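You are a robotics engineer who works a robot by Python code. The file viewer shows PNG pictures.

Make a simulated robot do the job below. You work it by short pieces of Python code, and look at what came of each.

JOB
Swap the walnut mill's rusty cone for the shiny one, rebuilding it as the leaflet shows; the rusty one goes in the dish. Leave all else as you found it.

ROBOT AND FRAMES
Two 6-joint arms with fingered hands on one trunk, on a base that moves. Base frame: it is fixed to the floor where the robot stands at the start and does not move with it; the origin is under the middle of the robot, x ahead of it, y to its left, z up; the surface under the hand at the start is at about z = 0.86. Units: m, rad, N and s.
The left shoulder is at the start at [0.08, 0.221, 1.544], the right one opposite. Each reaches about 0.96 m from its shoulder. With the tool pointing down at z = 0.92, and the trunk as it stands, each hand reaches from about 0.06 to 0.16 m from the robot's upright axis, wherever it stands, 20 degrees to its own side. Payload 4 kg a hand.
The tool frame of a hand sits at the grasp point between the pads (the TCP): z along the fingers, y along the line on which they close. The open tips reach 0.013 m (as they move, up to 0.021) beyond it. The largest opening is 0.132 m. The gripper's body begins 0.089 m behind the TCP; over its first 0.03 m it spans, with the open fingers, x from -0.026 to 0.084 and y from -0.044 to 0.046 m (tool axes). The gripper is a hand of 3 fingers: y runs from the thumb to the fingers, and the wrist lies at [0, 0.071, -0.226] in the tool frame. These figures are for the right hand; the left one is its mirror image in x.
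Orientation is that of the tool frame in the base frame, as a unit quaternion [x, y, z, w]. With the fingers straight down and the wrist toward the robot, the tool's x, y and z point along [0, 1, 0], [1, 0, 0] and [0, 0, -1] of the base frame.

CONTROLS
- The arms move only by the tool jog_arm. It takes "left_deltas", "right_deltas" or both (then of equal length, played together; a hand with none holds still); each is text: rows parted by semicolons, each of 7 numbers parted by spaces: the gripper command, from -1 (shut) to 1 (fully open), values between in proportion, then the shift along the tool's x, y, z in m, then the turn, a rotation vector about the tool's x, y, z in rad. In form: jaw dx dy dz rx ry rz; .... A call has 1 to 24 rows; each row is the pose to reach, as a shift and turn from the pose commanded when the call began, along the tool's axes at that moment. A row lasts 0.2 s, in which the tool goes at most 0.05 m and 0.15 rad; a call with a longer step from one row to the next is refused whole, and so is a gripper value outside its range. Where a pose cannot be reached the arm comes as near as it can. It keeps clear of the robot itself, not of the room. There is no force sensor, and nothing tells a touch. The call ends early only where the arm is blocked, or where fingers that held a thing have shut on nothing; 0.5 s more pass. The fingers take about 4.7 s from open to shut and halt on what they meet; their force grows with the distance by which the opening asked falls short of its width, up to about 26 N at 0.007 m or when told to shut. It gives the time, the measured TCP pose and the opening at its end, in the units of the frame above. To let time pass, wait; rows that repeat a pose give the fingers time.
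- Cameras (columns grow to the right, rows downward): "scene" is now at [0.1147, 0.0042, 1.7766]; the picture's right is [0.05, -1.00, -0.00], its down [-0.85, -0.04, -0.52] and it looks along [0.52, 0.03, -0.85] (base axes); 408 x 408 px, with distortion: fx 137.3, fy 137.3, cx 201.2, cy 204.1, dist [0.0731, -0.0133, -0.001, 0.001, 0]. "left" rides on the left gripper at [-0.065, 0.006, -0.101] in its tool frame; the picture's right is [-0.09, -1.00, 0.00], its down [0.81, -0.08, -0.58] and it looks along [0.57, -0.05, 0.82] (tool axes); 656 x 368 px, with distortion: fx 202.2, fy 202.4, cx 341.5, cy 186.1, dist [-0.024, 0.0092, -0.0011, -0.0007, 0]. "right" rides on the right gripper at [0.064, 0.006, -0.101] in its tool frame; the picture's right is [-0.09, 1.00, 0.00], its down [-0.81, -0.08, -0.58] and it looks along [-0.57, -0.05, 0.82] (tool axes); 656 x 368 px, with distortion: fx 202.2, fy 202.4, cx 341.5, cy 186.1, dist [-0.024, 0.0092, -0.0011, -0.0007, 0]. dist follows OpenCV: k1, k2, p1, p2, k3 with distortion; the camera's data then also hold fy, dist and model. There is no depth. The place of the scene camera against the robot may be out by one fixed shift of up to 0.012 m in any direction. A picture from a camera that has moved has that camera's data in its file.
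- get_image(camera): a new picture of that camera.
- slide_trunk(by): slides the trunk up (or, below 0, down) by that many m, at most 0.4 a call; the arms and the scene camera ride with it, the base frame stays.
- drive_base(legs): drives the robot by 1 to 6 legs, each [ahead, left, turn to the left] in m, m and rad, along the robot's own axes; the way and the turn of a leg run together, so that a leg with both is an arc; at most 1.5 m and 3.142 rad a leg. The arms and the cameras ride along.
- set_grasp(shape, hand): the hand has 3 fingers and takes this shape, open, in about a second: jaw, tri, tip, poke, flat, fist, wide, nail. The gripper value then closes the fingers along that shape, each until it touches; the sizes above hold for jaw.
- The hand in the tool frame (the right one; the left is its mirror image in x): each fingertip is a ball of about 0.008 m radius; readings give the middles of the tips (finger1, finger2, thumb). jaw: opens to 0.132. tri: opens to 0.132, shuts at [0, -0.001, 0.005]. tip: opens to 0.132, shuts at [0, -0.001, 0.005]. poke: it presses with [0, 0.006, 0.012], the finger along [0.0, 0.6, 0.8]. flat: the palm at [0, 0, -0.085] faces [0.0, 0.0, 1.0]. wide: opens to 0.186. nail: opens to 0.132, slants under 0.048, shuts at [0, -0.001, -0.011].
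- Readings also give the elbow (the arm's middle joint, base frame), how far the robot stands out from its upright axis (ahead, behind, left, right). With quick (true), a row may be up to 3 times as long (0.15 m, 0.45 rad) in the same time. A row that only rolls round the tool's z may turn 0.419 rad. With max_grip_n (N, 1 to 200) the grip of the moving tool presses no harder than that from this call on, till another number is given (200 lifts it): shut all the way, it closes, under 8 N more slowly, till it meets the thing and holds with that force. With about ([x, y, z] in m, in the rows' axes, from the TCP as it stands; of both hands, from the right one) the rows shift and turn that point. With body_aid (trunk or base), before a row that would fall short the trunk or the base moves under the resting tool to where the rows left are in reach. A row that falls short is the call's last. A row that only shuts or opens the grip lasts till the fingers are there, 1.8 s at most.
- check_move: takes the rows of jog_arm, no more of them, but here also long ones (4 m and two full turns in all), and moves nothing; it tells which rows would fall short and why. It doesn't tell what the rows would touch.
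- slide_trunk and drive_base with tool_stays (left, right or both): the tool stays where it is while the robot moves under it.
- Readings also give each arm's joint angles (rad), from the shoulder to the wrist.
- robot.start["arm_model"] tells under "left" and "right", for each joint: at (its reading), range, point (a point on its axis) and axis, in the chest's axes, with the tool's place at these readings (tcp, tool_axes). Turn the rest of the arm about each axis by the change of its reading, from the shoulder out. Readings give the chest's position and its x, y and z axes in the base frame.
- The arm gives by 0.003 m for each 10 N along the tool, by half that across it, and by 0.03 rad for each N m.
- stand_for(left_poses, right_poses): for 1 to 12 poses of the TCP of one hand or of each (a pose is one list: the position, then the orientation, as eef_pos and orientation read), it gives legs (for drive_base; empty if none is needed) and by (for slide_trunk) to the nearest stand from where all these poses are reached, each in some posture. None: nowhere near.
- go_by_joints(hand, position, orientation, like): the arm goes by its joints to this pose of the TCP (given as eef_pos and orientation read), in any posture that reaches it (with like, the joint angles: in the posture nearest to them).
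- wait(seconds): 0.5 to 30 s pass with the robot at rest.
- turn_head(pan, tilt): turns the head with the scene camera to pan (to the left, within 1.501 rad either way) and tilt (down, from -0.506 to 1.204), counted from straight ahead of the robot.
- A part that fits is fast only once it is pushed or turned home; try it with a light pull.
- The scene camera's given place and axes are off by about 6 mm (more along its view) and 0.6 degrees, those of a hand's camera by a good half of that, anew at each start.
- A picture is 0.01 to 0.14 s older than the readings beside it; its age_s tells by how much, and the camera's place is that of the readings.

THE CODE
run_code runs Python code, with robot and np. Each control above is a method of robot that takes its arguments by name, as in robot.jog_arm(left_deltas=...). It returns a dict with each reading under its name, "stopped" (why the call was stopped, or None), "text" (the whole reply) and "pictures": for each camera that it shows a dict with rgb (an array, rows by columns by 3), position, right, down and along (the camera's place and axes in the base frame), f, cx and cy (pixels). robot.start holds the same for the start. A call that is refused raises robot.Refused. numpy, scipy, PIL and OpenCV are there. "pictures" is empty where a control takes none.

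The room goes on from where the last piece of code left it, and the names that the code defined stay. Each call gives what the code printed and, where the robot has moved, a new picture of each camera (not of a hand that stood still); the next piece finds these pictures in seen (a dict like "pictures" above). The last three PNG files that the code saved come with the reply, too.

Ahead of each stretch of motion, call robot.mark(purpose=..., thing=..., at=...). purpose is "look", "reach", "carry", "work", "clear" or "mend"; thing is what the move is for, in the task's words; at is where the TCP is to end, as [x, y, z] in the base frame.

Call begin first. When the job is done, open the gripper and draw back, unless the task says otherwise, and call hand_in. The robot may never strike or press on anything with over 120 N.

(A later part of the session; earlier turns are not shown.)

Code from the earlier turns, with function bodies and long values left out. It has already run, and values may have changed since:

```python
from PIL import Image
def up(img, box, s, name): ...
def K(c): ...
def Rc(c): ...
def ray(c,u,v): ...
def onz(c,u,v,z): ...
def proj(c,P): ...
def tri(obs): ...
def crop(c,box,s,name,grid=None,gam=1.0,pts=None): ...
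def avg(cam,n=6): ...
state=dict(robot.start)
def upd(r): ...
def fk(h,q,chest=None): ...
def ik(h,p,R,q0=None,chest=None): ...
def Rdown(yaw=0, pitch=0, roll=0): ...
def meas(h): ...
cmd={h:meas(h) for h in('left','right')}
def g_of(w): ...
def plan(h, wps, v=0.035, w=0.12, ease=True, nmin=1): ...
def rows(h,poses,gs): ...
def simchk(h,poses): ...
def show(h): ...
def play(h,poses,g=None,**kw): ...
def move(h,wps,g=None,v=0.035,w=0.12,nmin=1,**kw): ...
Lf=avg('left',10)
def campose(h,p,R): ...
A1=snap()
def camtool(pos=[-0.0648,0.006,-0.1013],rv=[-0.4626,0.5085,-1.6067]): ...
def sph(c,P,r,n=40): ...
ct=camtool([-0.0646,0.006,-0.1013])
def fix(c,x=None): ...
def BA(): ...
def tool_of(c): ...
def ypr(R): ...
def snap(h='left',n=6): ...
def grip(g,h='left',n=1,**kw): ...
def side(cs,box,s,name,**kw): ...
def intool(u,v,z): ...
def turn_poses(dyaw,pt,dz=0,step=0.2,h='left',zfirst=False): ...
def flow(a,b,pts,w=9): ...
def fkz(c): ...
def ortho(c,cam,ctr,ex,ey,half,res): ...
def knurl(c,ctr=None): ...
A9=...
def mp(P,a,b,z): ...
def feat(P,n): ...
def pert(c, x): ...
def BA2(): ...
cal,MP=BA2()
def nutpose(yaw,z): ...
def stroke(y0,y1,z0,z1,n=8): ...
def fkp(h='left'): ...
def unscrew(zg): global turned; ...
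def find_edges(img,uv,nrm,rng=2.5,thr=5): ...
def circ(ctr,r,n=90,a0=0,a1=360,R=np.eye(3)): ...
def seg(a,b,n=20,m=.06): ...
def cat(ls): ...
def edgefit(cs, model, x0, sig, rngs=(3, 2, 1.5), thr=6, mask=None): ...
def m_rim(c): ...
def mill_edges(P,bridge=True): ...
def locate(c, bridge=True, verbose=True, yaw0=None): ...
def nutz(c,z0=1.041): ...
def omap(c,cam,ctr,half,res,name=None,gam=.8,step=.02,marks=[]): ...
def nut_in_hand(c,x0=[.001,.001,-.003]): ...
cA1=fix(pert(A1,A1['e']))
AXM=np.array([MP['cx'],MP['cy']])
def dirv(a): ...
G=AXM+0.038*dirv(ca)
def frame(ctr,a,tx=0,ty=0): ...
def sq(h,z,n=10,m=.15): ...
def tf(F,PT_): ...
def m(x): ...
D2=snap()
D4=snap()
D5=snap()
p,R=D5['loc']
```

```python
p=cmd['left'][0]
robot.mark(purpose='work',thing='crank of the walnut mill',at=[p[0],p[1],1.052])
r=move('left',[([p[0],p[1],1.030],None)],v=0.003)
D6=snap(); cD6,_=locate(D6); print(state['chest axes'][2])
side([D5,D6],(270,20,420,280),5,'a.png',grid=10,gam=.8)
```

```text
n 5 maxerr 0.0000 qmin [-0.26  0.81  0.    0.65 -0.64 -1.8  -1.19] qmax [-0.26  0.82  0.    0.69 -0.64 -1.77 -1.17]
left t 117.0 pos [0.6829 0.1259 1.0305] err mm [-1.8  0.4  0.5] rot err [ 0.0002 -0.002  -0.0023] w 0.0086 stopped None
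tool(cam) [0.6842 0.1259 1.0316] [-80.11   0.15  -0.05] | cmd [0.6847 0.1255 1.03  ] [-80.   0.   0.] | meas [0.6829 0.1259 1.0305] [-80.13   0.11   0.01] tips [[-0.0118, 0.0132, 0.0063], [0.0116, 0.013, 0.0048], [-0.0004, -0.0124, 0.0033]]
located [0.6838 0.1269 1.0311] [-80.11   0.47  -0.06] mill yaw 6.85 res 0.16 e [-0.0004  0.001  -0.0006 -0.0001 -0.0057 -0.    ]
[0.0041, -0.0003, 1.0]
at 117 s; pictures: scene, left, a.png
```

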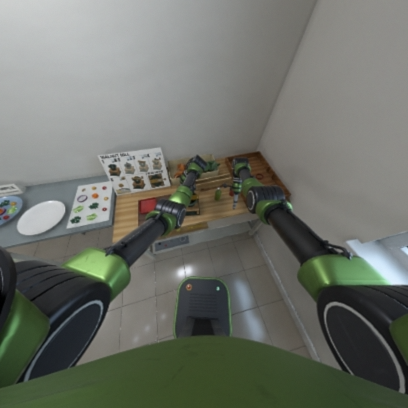

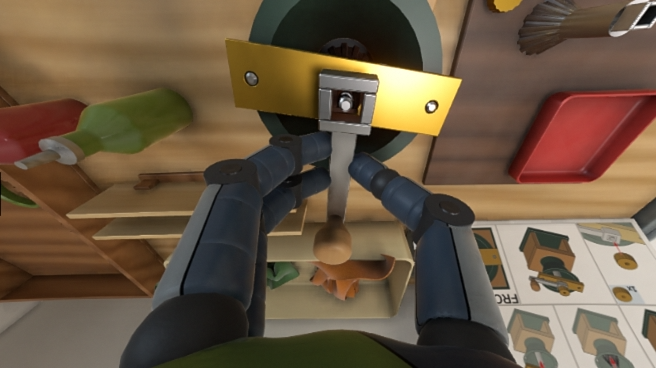

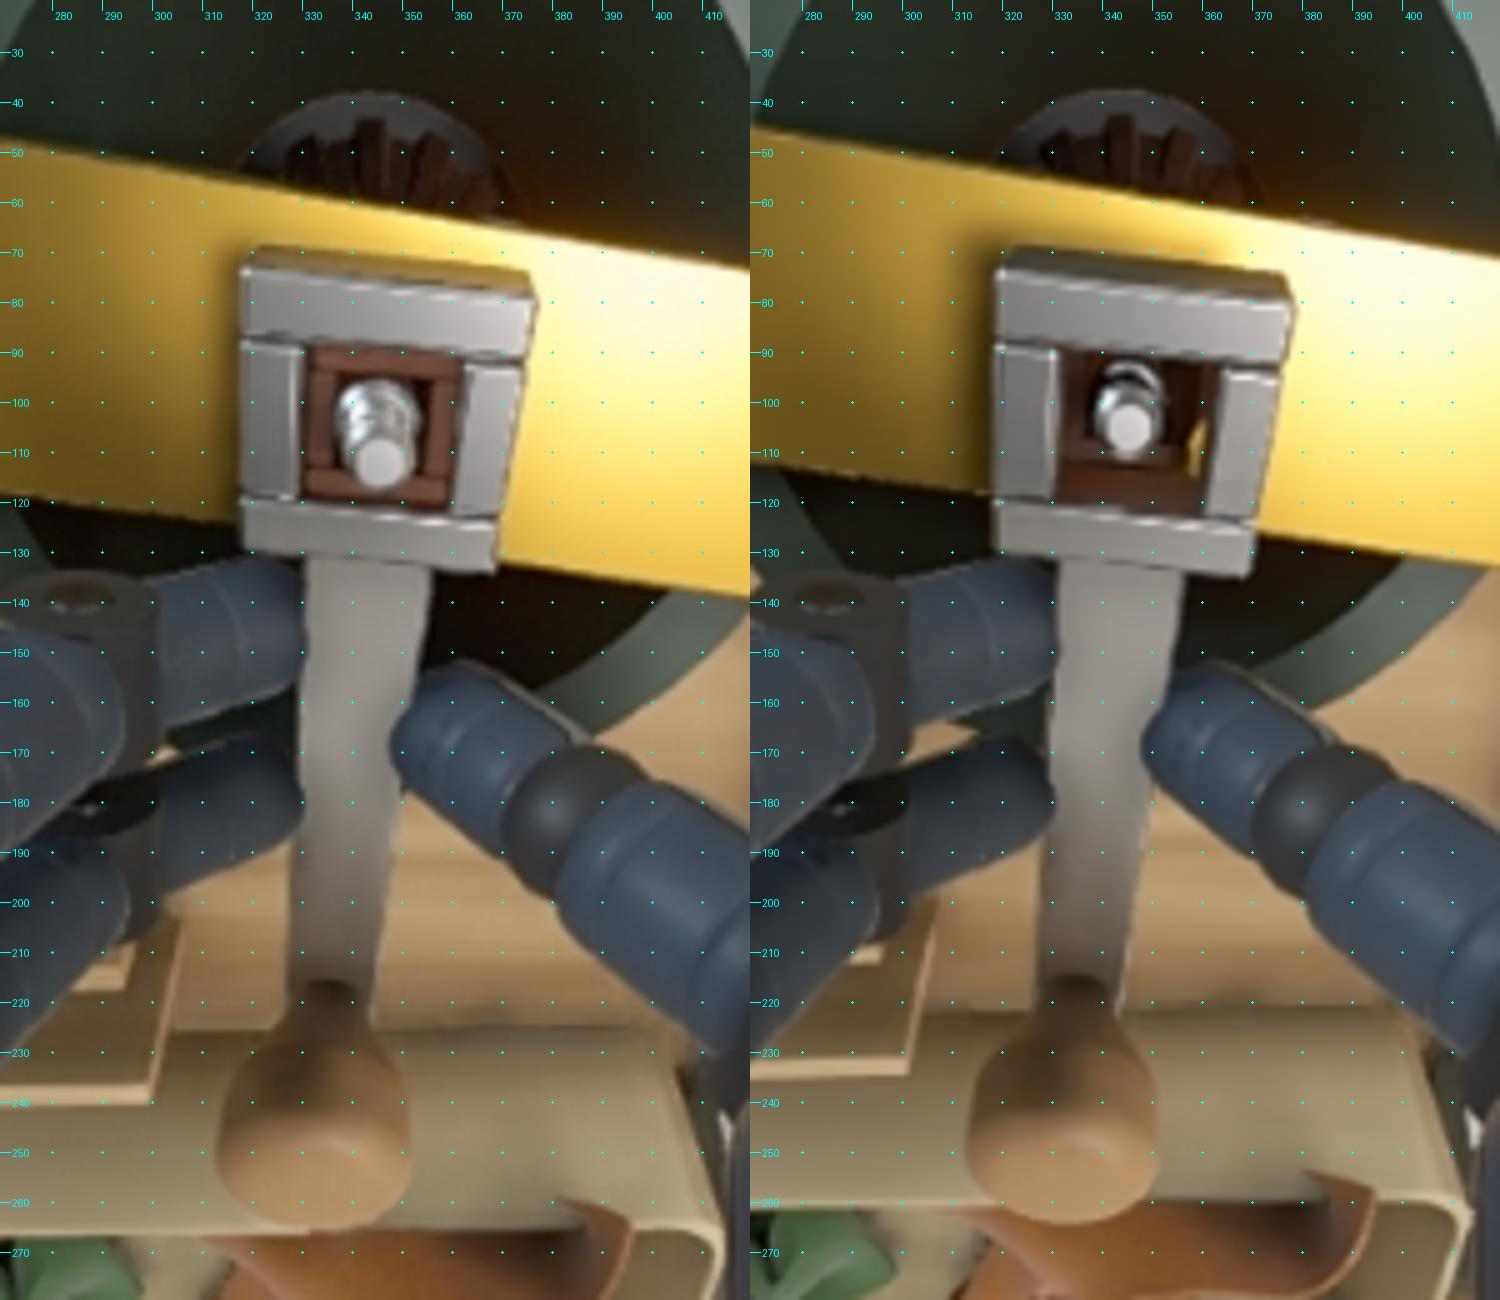

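```python
o,d=ray(fix(ct),231,171); print('knuckle',o+d*(-.023-o[0])/d[0]); o,d=ray(fix(ct),206,174); print('knuckle edge',o+d*(-.023-o[0])/d[0])
o,d=ray(fix(ct),474,214); print('thumb knuckle edge',o+d*(-.011-o[0])/d[0])
U=dirv(16.2);V=dirv(106.2); MC=np.array([.7685,.2867])
CK=MC-0.028*U-0.029*V; RCK=Rdown(-163.8,0,-8.5); print(CK)
for z in(.876,.92,1.05): print(ik('left',np.array([*CK,z]),RCK,[0,.5,0,.8,-.2,-.7,-2.8]))
for P in([.024,.075,-.055],[.024,.05,-.055],[.028,.046,-.13]): print(np.array([*CK,.876])+RCK@P)
print(feat(MP,'boxFL'),feat(MP,'baseFL'),feat(MP,'brFL'))
```

```text
knuckle [-0.023   0.0383 -0.0469]
knuckle edge [-0.023   0.0449 -0.0498]
thumb knuckle edge [-0.011  -0.0517 -0.0466]
[0.7497 0.251 ]
(array([-0.0308,  0.8296,  0.    ,  0.2115, -0.73  , -0.4516, -2.3138]), np.float64(0.031106044127563556))
(array([-0.0342,  0.8855,  0.    ,  0.2115, -0.648 , -0.5268, -2.4066]), np.float64(0.0085826128257714))
(array([-0.0354,  0.6849,  0.    ,  0.9822, -0.3637, -1.0476, -2.7958]), np.float64(7.966250596109829e-08))
[0.6866 0.1995 0.9268]
[0.7106 0.2065 0.9268]
[0.7186 0.1932 1.0004]
[0.6991 0.1856 0.9389] [0.7039 0.1917 0.8665] [0.6563 0.1847 1.0093]
at 117 s; pictures: none, as the robot has not moved
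```

```python
cA9=fix(pert(A9,A9['e']))
ims=[]
for z in(.890,.896):
    ims.append(np.hstack([np.array(omap(c,cam,[.64,.44,z],.09,.00036,step=.02)) for c,cam in((A1,cA1),(A9,cA9),(D6,cD6))]))
Image.fromarray(np.vstack(ims)).save('a.png')
```

```text
at 117 s; pictures: a.png
```

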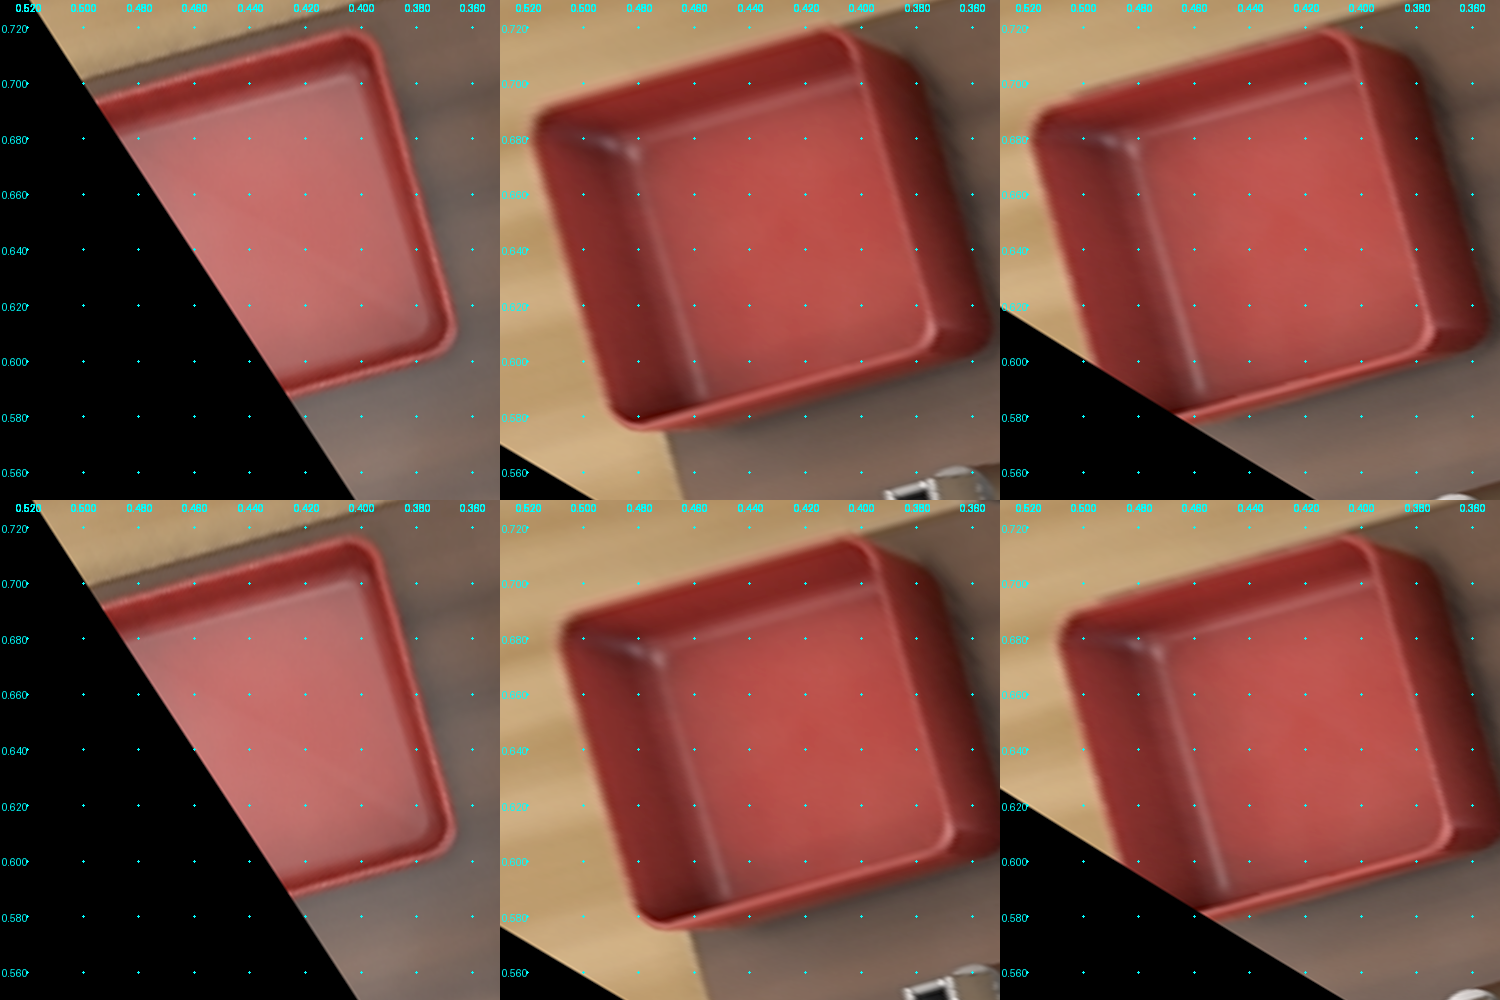

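```python
RCK=Rdown(-73.8,0,14.3); rim=np.array([*(0.684*U+0.25*V),.8965]); CK=rim-RCK@[.0403,0,.006]; print(rim,CK,CK+RCK@[-.0494,0,.0074])
p=cmd['left'][0]
robot.mark(purpose='carry',thing='crank of the walnut mill',at=list(CK))
p1=[(np.array([p[0],p[1],z]),cmd['left'][1]) for z in(1.034,1.042,1.052)]
sv=cmd['left'];cmd['left']=p1[-1]
p2=plan('left',[([.675,.15,1.064],Rdown(-79,0,3)),([CK[0]+.01,CK[1]-.02,1.02],Rdown(-74,0,13)),(CK+[0,0,.06],RCK),(CK+[0,0,.008],RCK)],v=0.03);cmd['left']=sv
if simchk('left',p1+p2):
    r=play('left',p1+p2)
    D7=snap(); side([D5,D7],(270,20,420,280),5,'a.png',grid=10,gam=.8)
    pts=proj(fix(D7),[rim+np.r_[V,0]*t for t in np.linspace(-.06,.04,11)])
    crop(D7,(100,0,600,340),3,'b.png',gam=.8,pts=pts)
```

```text
[0.5871 0.4309 0.8965] [0.5482 0.4196 0.8924] [0.504  0.4067 0.873 ]
n 19 maxerr 0.0000 qmin [-0.26  0.18  0.    0.71 -0.74 -1.92 -1.55] qmax [ 0.26  0.81  0.    1.62 -0.64 -1.34 -1.2 ]
left t 121.9 pos [0.5462 0.4196 0.903 ] err mm [-2.   0.   2.6] rot err [ 0.0038 -0.0008 -0.0054] w 0.0086 stopped None
tool(cam) [0.5478 0.4202 0.9039] [-73.97  13.74   3.98] | cmd [0.5482 0.4196 0.9004] [-73.8   13.59   3.95] | meas [0.5462 0.4196 0.903 ] [-74.11  13.66   4.08] tips [[-0.0118, 0.0132, 0.0063], [0.0116, 0.013, 0.0048], [-0.0004, -0.0124, 0.0033]]
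at 122 s; pictures: scene, left, a.png, b.png
```

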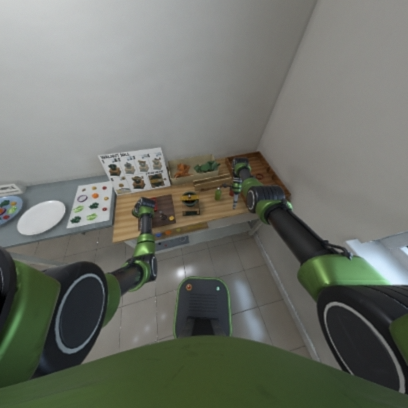

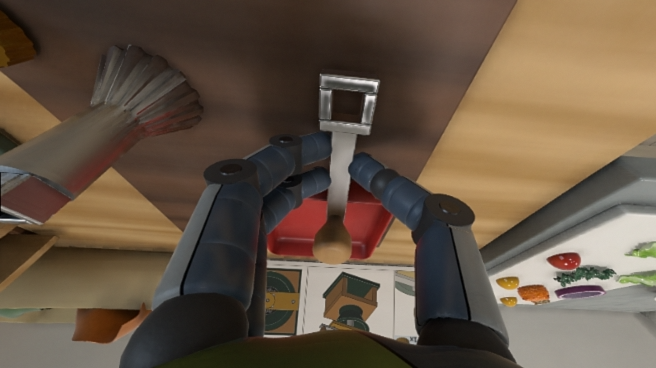

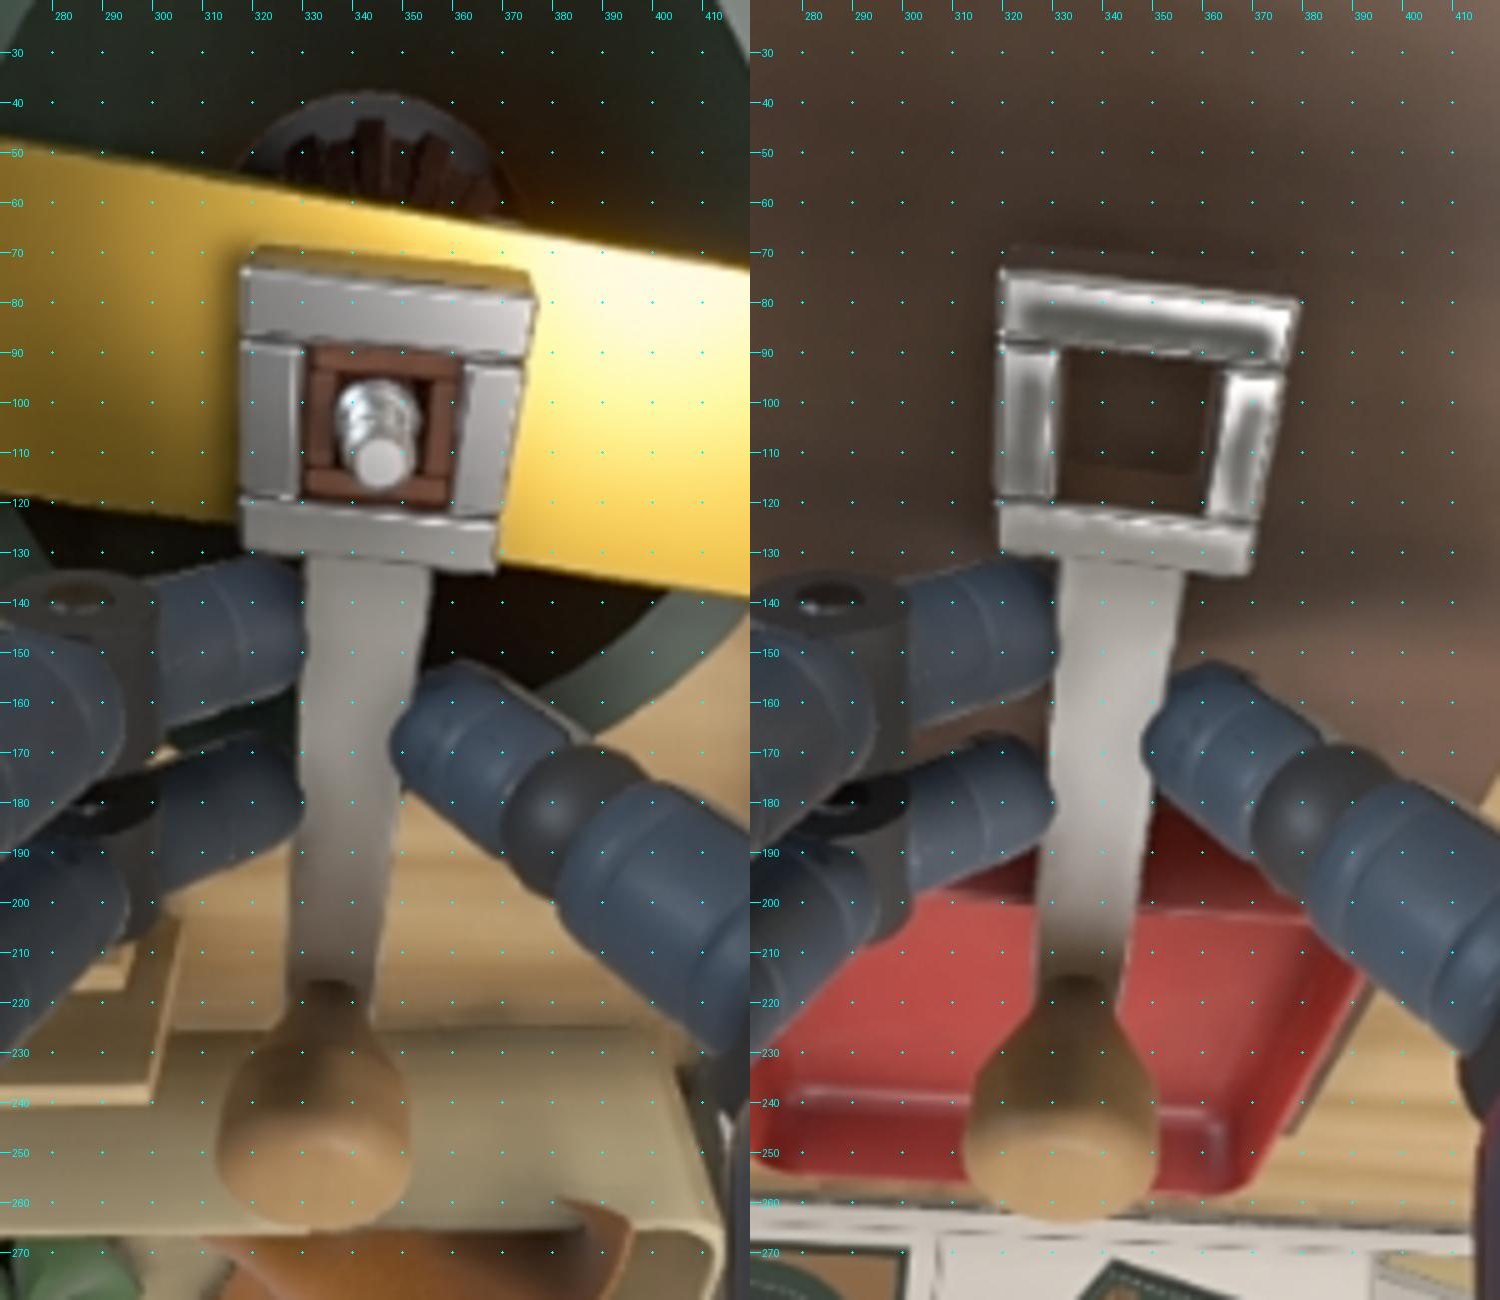

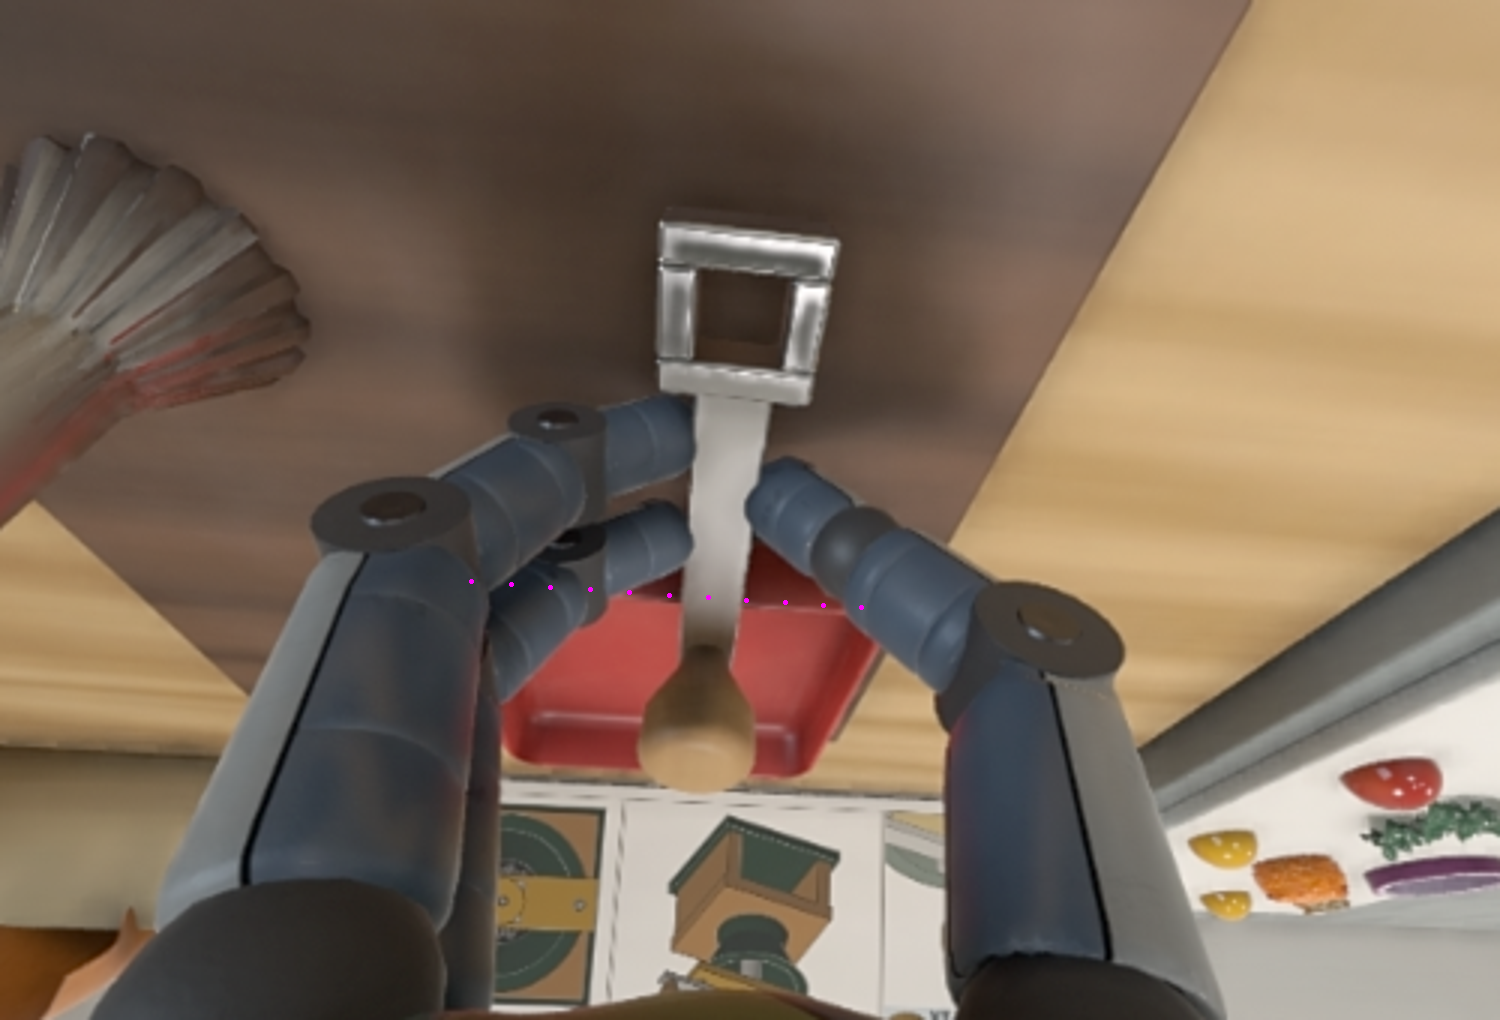

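```python
r=move('left',[(CK+[0,0,-.0025],RCK)],v=0.004)
D8=snap(); print(fkp(),state['chest axes'][2])
robot.mark(purpose='clear',thing='crank of the walnut mill',at=list(CK+[0,0,.06]))
r=grip(g_of(.028))
D9=snap(); print(fkp()); side([D8,D9],(270,20,420,280),5,'a.png',grid=10,gam=.8)
```

```text
n 4 maxerr 0.0000 qmin [ 0.26  0.2   0.    1.25 -0.73 -1.33 -1.33] qmax [ 0.26  0.21  0.    1.29 -0.73 -1.31 -1.31]
left t 123.0 pos [0.5473 0.4186 0.8941] err mm [-0.9 -1.   4.2] rot err [ 0.0019 -0.0054 -0.0015] w 0.0096 stopped None
tool(cam) [0.5468 0.4198 0.8947] [-74.01  13.89   4.11] | cmd [0.5482 0.4196 0.8899] [-73.8   13.59   3.95] | meas [0.5473 0.4186 0.8941] [-73.88  13.89   4.03] tips [[-0.0124, 0.0125, 0.0047], [0.0117, 0.0117, 0.004], [-0.0004, -0.0124, 0.0033]]
[0.5486 0.4194 0.8944] [0.0029, 0.0001, 1.0]
left t 124.1 pos [0.5456 0.42   0.8923] err mm [-2.6  0.4  2.4] rot err [ 0.0018 -0.0011 -0.0056] w 0.0257 stopped None
tool(cam) [0.5468 0.4203 0.8915] [-74.09  13.65   4.01] | cmd [0.5482 0.4196 0.8899] [-73.8   13.59   3.95] | meas [0.5456 0.42   0.8923] [-74.12  13.67   3.97] tips [[-0.0114, 0.0217, 0.0062], [0.012, 0.0213, 0.0057], [0.0, -0.0232, 0.0048]]
[0.5473 0.419  0.8916]
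at 124 s; pictures: scene, left, a.png
```

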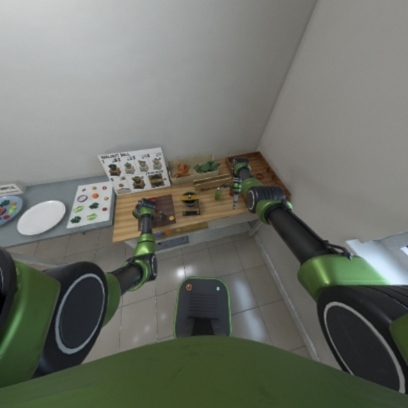

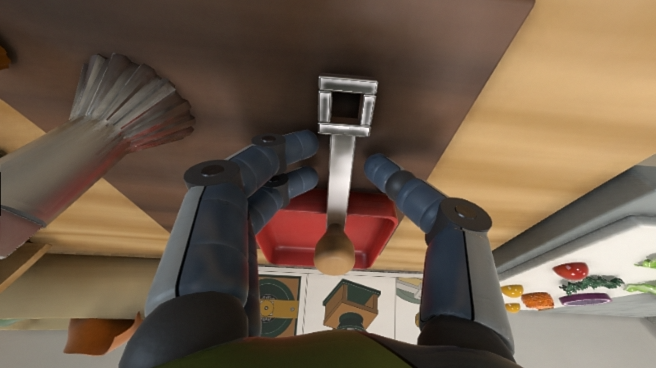

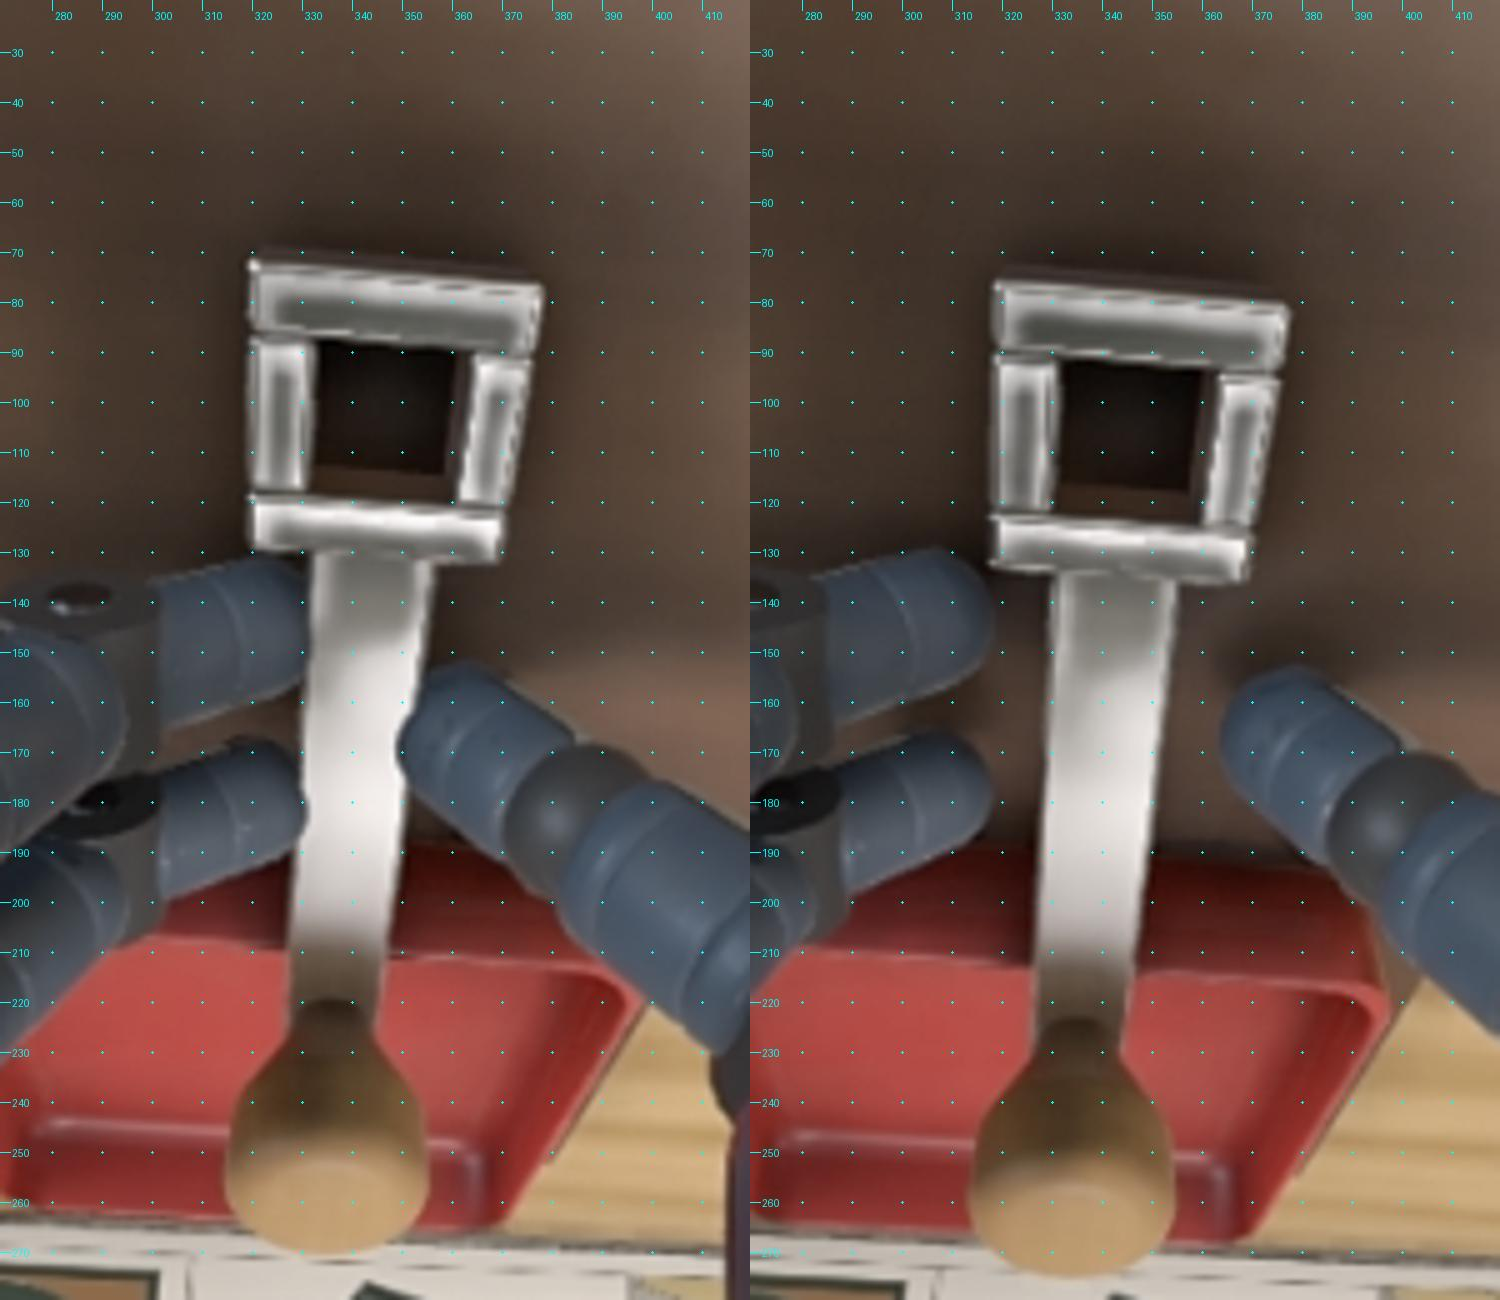

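```python
for u in(.72,.74): print(ik('left',np.array([*(u*U+.127*V),.89]),Rdown(-163.8,0,-12.5),[0,.5,0,.8,-.2,-.7,-2.8]))
YB=np.degrees(MP['yaw'])-180; print(YB)
robot.mark(purpose='reach',thing='bridge of the walnut mill',at=[*AXM,1.009])
p=cmd['left'][0]
poses=plan('left',[(p-RCK[:,2]*.06,RCK),([.57,.36,1.05],Rdown(-105,0,7)),([.635,.17,1.07],Rdown(-163)),([*AXM,1.06],Rdown(YB)),([*AXM,1.03],Rdown(YB))],v=.033,w=.125)
if simchk('left',poses):
    r=play('left',poses,[g_of(.028)]*3+[g_of(.047)]*(len(poses)-3))
    E1=snap(); cE1,_=locate(E1); p,R=E1['loc']; print('axis in tool',R.T@(np.array([*AXM,1.0093])-p))
    crop(E1,(250,15,430,235),6,'a.png',grid=10,gam=.8)
```

```text
(array([ 0.0685,  0.456 ,  0.    ,  0.8858, -0.4655, -0.7279, -2.7549]), np.float64(3.8144045904478555e-08))
(array([ 0.0764,  0.5414,  0.    ,  0.7438, -0.4904, -0.6741, -2.7249]), np.float64(4.236507960243344e-12))
-173.08
n 18 maxerr 0.0000 qmin [-0.22  0.14  0.    1.33 -0.72 -1.51 -2.8 ] qmax [ 0.26  0.37  0.    1.72 -0.23 -1.16 -1.36]
left t 129.1 pos [0.6459 0.1181 1.0313] err mm [-1.4 -1.3  1.3] rot err [-0.0013 -0.0015 -0.0048] w 0.0454 stopped None
tool(cam) [0.6451 0.1197 1.03  ] [-173.24    0.2    -0.11] | cmd [0.6473 0.1194 1.03  ] [-173.08    0.     -0.  ] | meas [0.6459 0.1181 1.0313] [-173.35    0.09   -0.08] tips [[-0.0116, 0.0309, 0.0056], [0.0118, 0.0319, 0.0047], [-0.001, -0.0319, 0.0051]]
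located [0.6451 0.121  1.0308] [-173.24    0.47   -0.72] mill yaw 6.90 res 0.17 e [-0.      0.0014  0.0008 -0.0106 -0.0047  0.    ]
axis in tool [ 0.0016 -0.0019  0.0215]
at 129 s; pictures: scene, left, a.png
```

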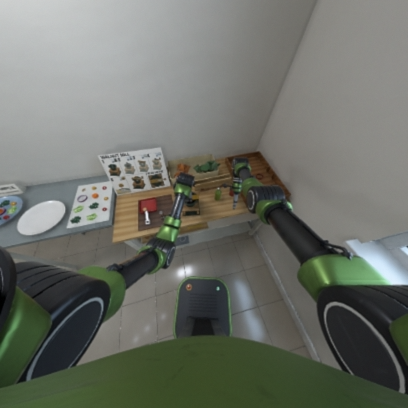

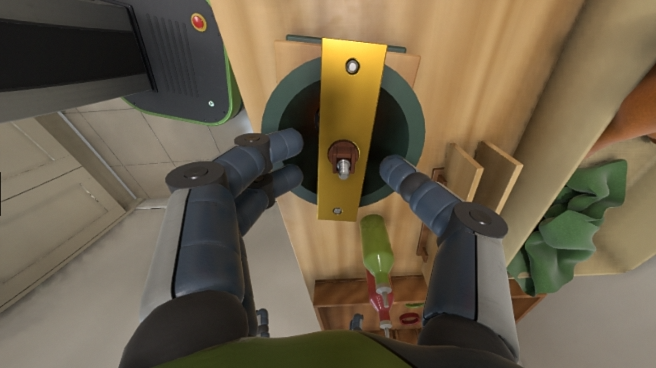

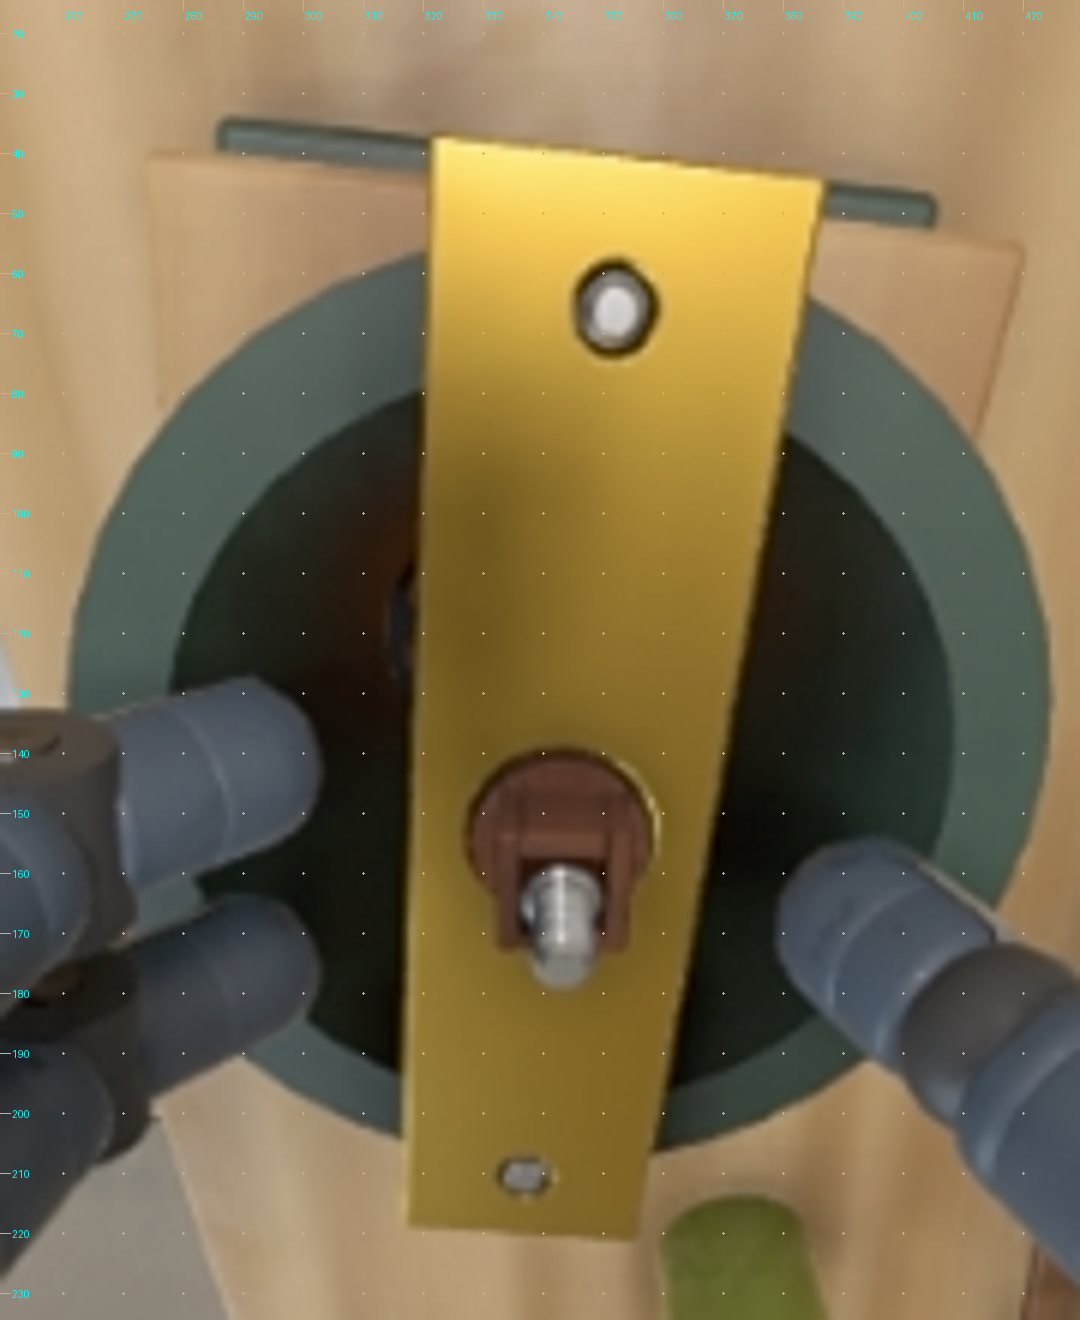

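```python
BG=AXM+[0.0016,0.0]
r=move('left',[([*BG,1.0068],Rdown(YB+.1))],v=0.008)
E2=snap(); cE2,_=locate(E2); p,R=E2['loc']; a=R.T@(np.array([*AXM,1.0093])-p); print('axis in tool',a)
if abs(a[1])<.0012 and -.0025<a[2]<.0003:
    r=grip(-1,max_grip_n=16)
    E3=snap(); cE3,_=locate(E3); p,R=E3['loc']; print('axis in tool',R.T@(np.array([*AXM,1.0093])-p))
    side([E2,E3],(250,15,430,255),4.5,'a.png',grid=10,gam=.8)
```

```text
n 4 maxerr 0.0000 qmin [-0.22  0.36  0.    1.4  -0.24 -1.15 -2.78] qmax [-0.22  0.36  0.    1.45 -0.23 -1.1  -2.77]
left t 130.4 pos [0.6483 0.12   1.0083] err mm [-0.6  0.6  1.5] rot err [-0.0013 -0.0015 -0.0065] w 0.0454 stopped None
tool(cam) [0.6475 0.1197 1.0094] [-173.32    0.22   -0.07] | cmd [0.6489 0.1194 1.0068] [-172.98    0.     -0.  ] | meas [0.6483 0.12   1.0083] [-173.35    0.09   -0.08] tips [[-0.0116, 0.0309, 0.0056], [0.0118, 0.0319, 0.0047], [-0.001, -0.0319, 0.0051]]
located [0.6475 0.1214 1.008 ] [-173.31    0.36   -0.6 ] mill yaw 6.77 res 0.20 e [-0.      0.0017 -0.0014 -0.0092 -0.0025  0.    ]
axis in tool [ 0.002   0.0004 -0.0013]
left t 131.5 pos [0.6469 0.1198 1.0087] err mm [-2.   0.4  1.9] rot err [-0.0028 -0.0002 -0.0065] w 0.0291 stopped None
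tool(cam) [0.6483 0.12   1.0089] [-173.29    0.21   -0.19] | cmd [0.6489 0.1194 1.0068] [-172.98    0.     -0.  ] | meas [0.6469 0.1198 1.0087] [-173.35    0.01   -0.16] tips [[-0.0119, 0.0232, 0.004], [0.0123, 0.0242, 0.0054], [0.0, -0.0227, 0.0033]]
located [0.6473 0.1213 1.0074] [-173.28    0.29   -0.51] mill yaw 6.87 res 0.19 e [-0.001   0.0013 -0.0015 -0.0057 -0.0014  0.    ]
axis in tool [ 0.0019  0.0002 -0.0019]
at 132 s; pictures: scene, left, a.png
```

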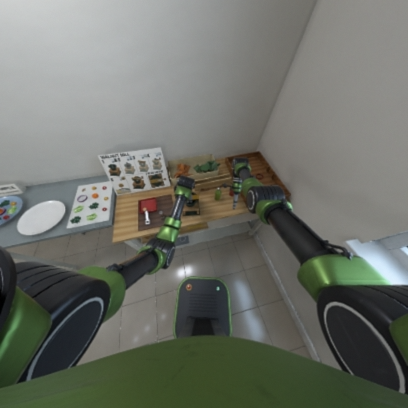

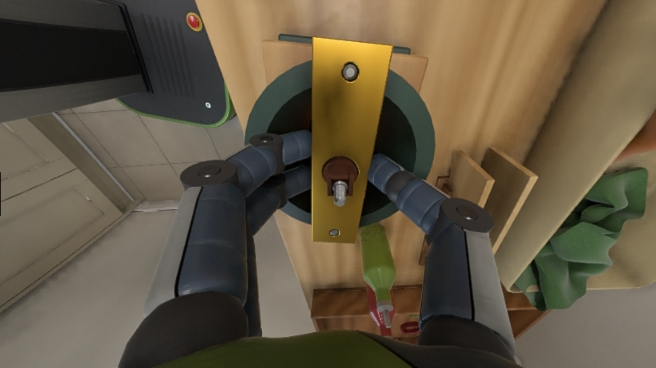

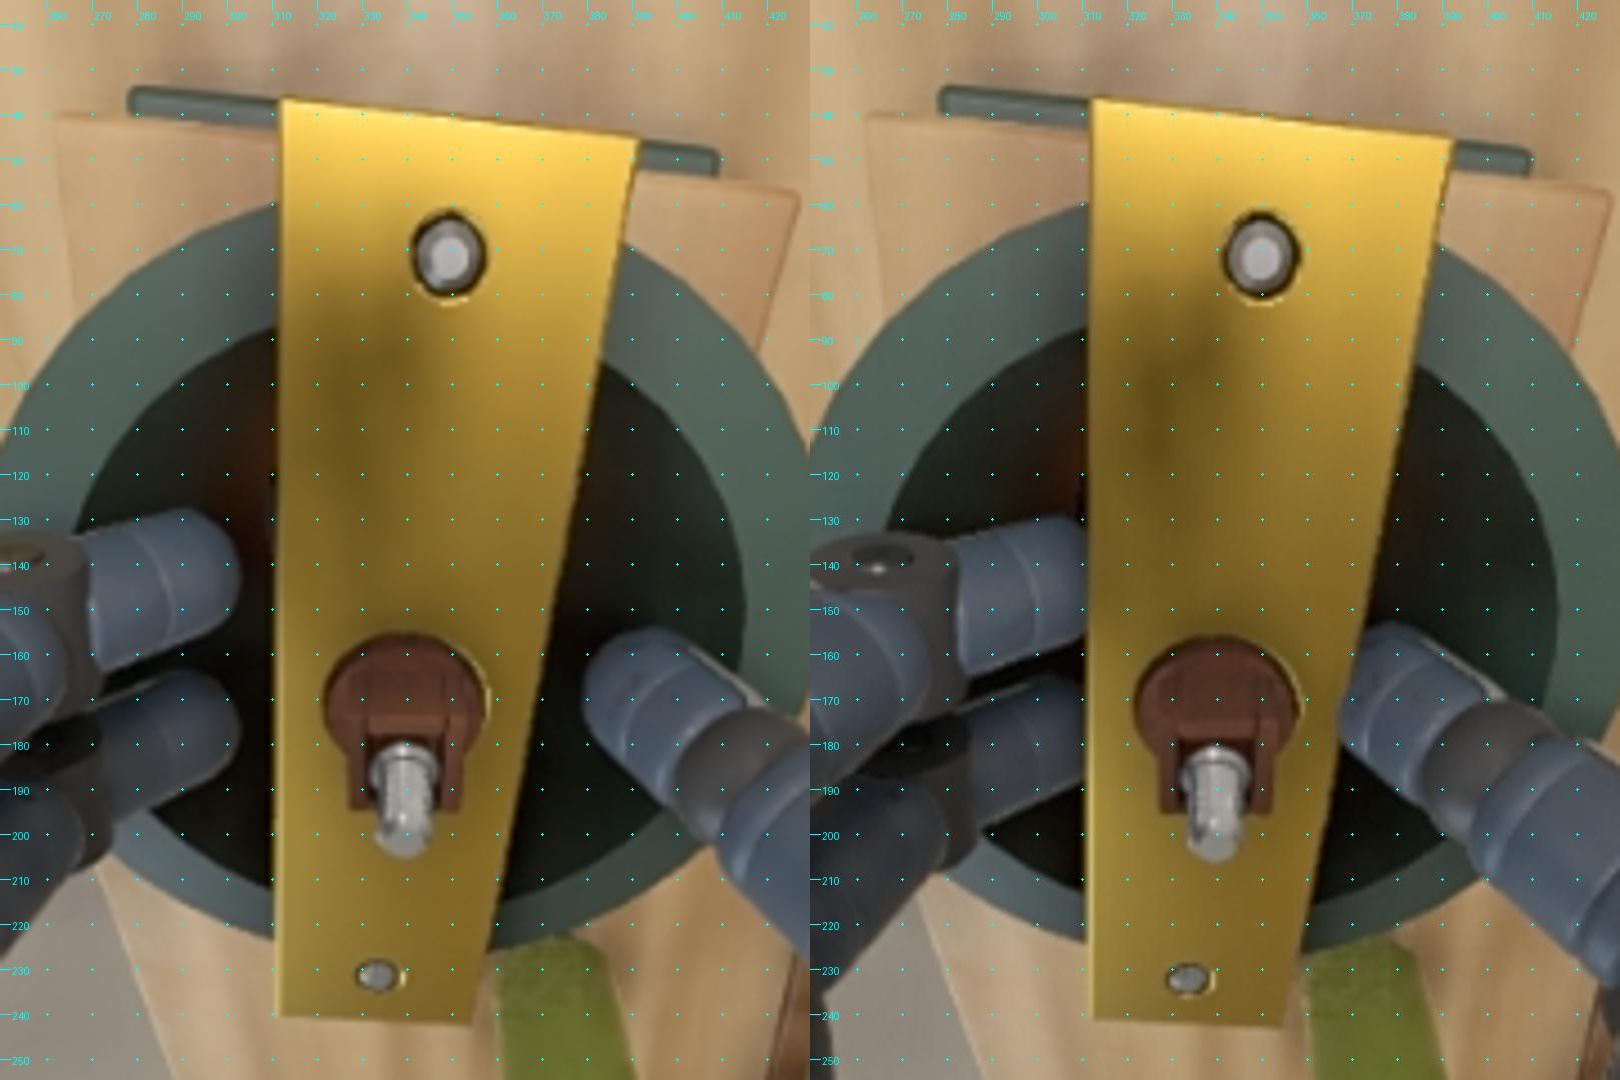

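```python
robot.mark(purpose='work',thing='bridge of the walnut mill',at=[*BG,1.055])
r=move('left',[([*BG,1.0135],None)],v=0.0025)
E4=snap(); print(fkp(),state['chest axes'][2]); cE4,_=locate(E4,False)
side([E3,E4],(250,15,430,255),4.5,'a.png',grid=10,gam=.8)
```

```text
n 4 maxerr 0.0000 qmin [-0.22  0.36  0.    1.4  -0.24 -1.12 -2.77] qmax [-0.22  0.36  0.    1.42 -0.24 -1.1  -2.77]
left t 133.0 pos [0.648  0.1189 1.0148] err mm [-0.9 -0.5  1.3] rot err [-0.0013 -0.0015 -0.0065] w 0.0295 stopped None
tool(cam) [0.6479 0.1202 1.0137] [-173.2     0.14   -0.06] | cmd [0.6489 0.1194 1.0135] [-172.98    0.     -0.  ] | meas [0.648  0.1189 1.0148] [-173.35    0.09   -0.08] tips [[-0.0119, 0.0232, 0.004], [0.0123, 0.0242, 0.0054], [-0.001, -0.0219, 0.004]]
[0.6475 0.1189 1.0139] [0.0038, 0.0, 1.0]
located [0.6474 0.121  1.0142] [-173.2     0.32   -0.41] mill yaw 6.02 res 0.12 e [-0.0004  0.0008  0.0005 -0.0062 -0.0032  0.0001]
at 133 s; pictures: scene, left, a.png
```

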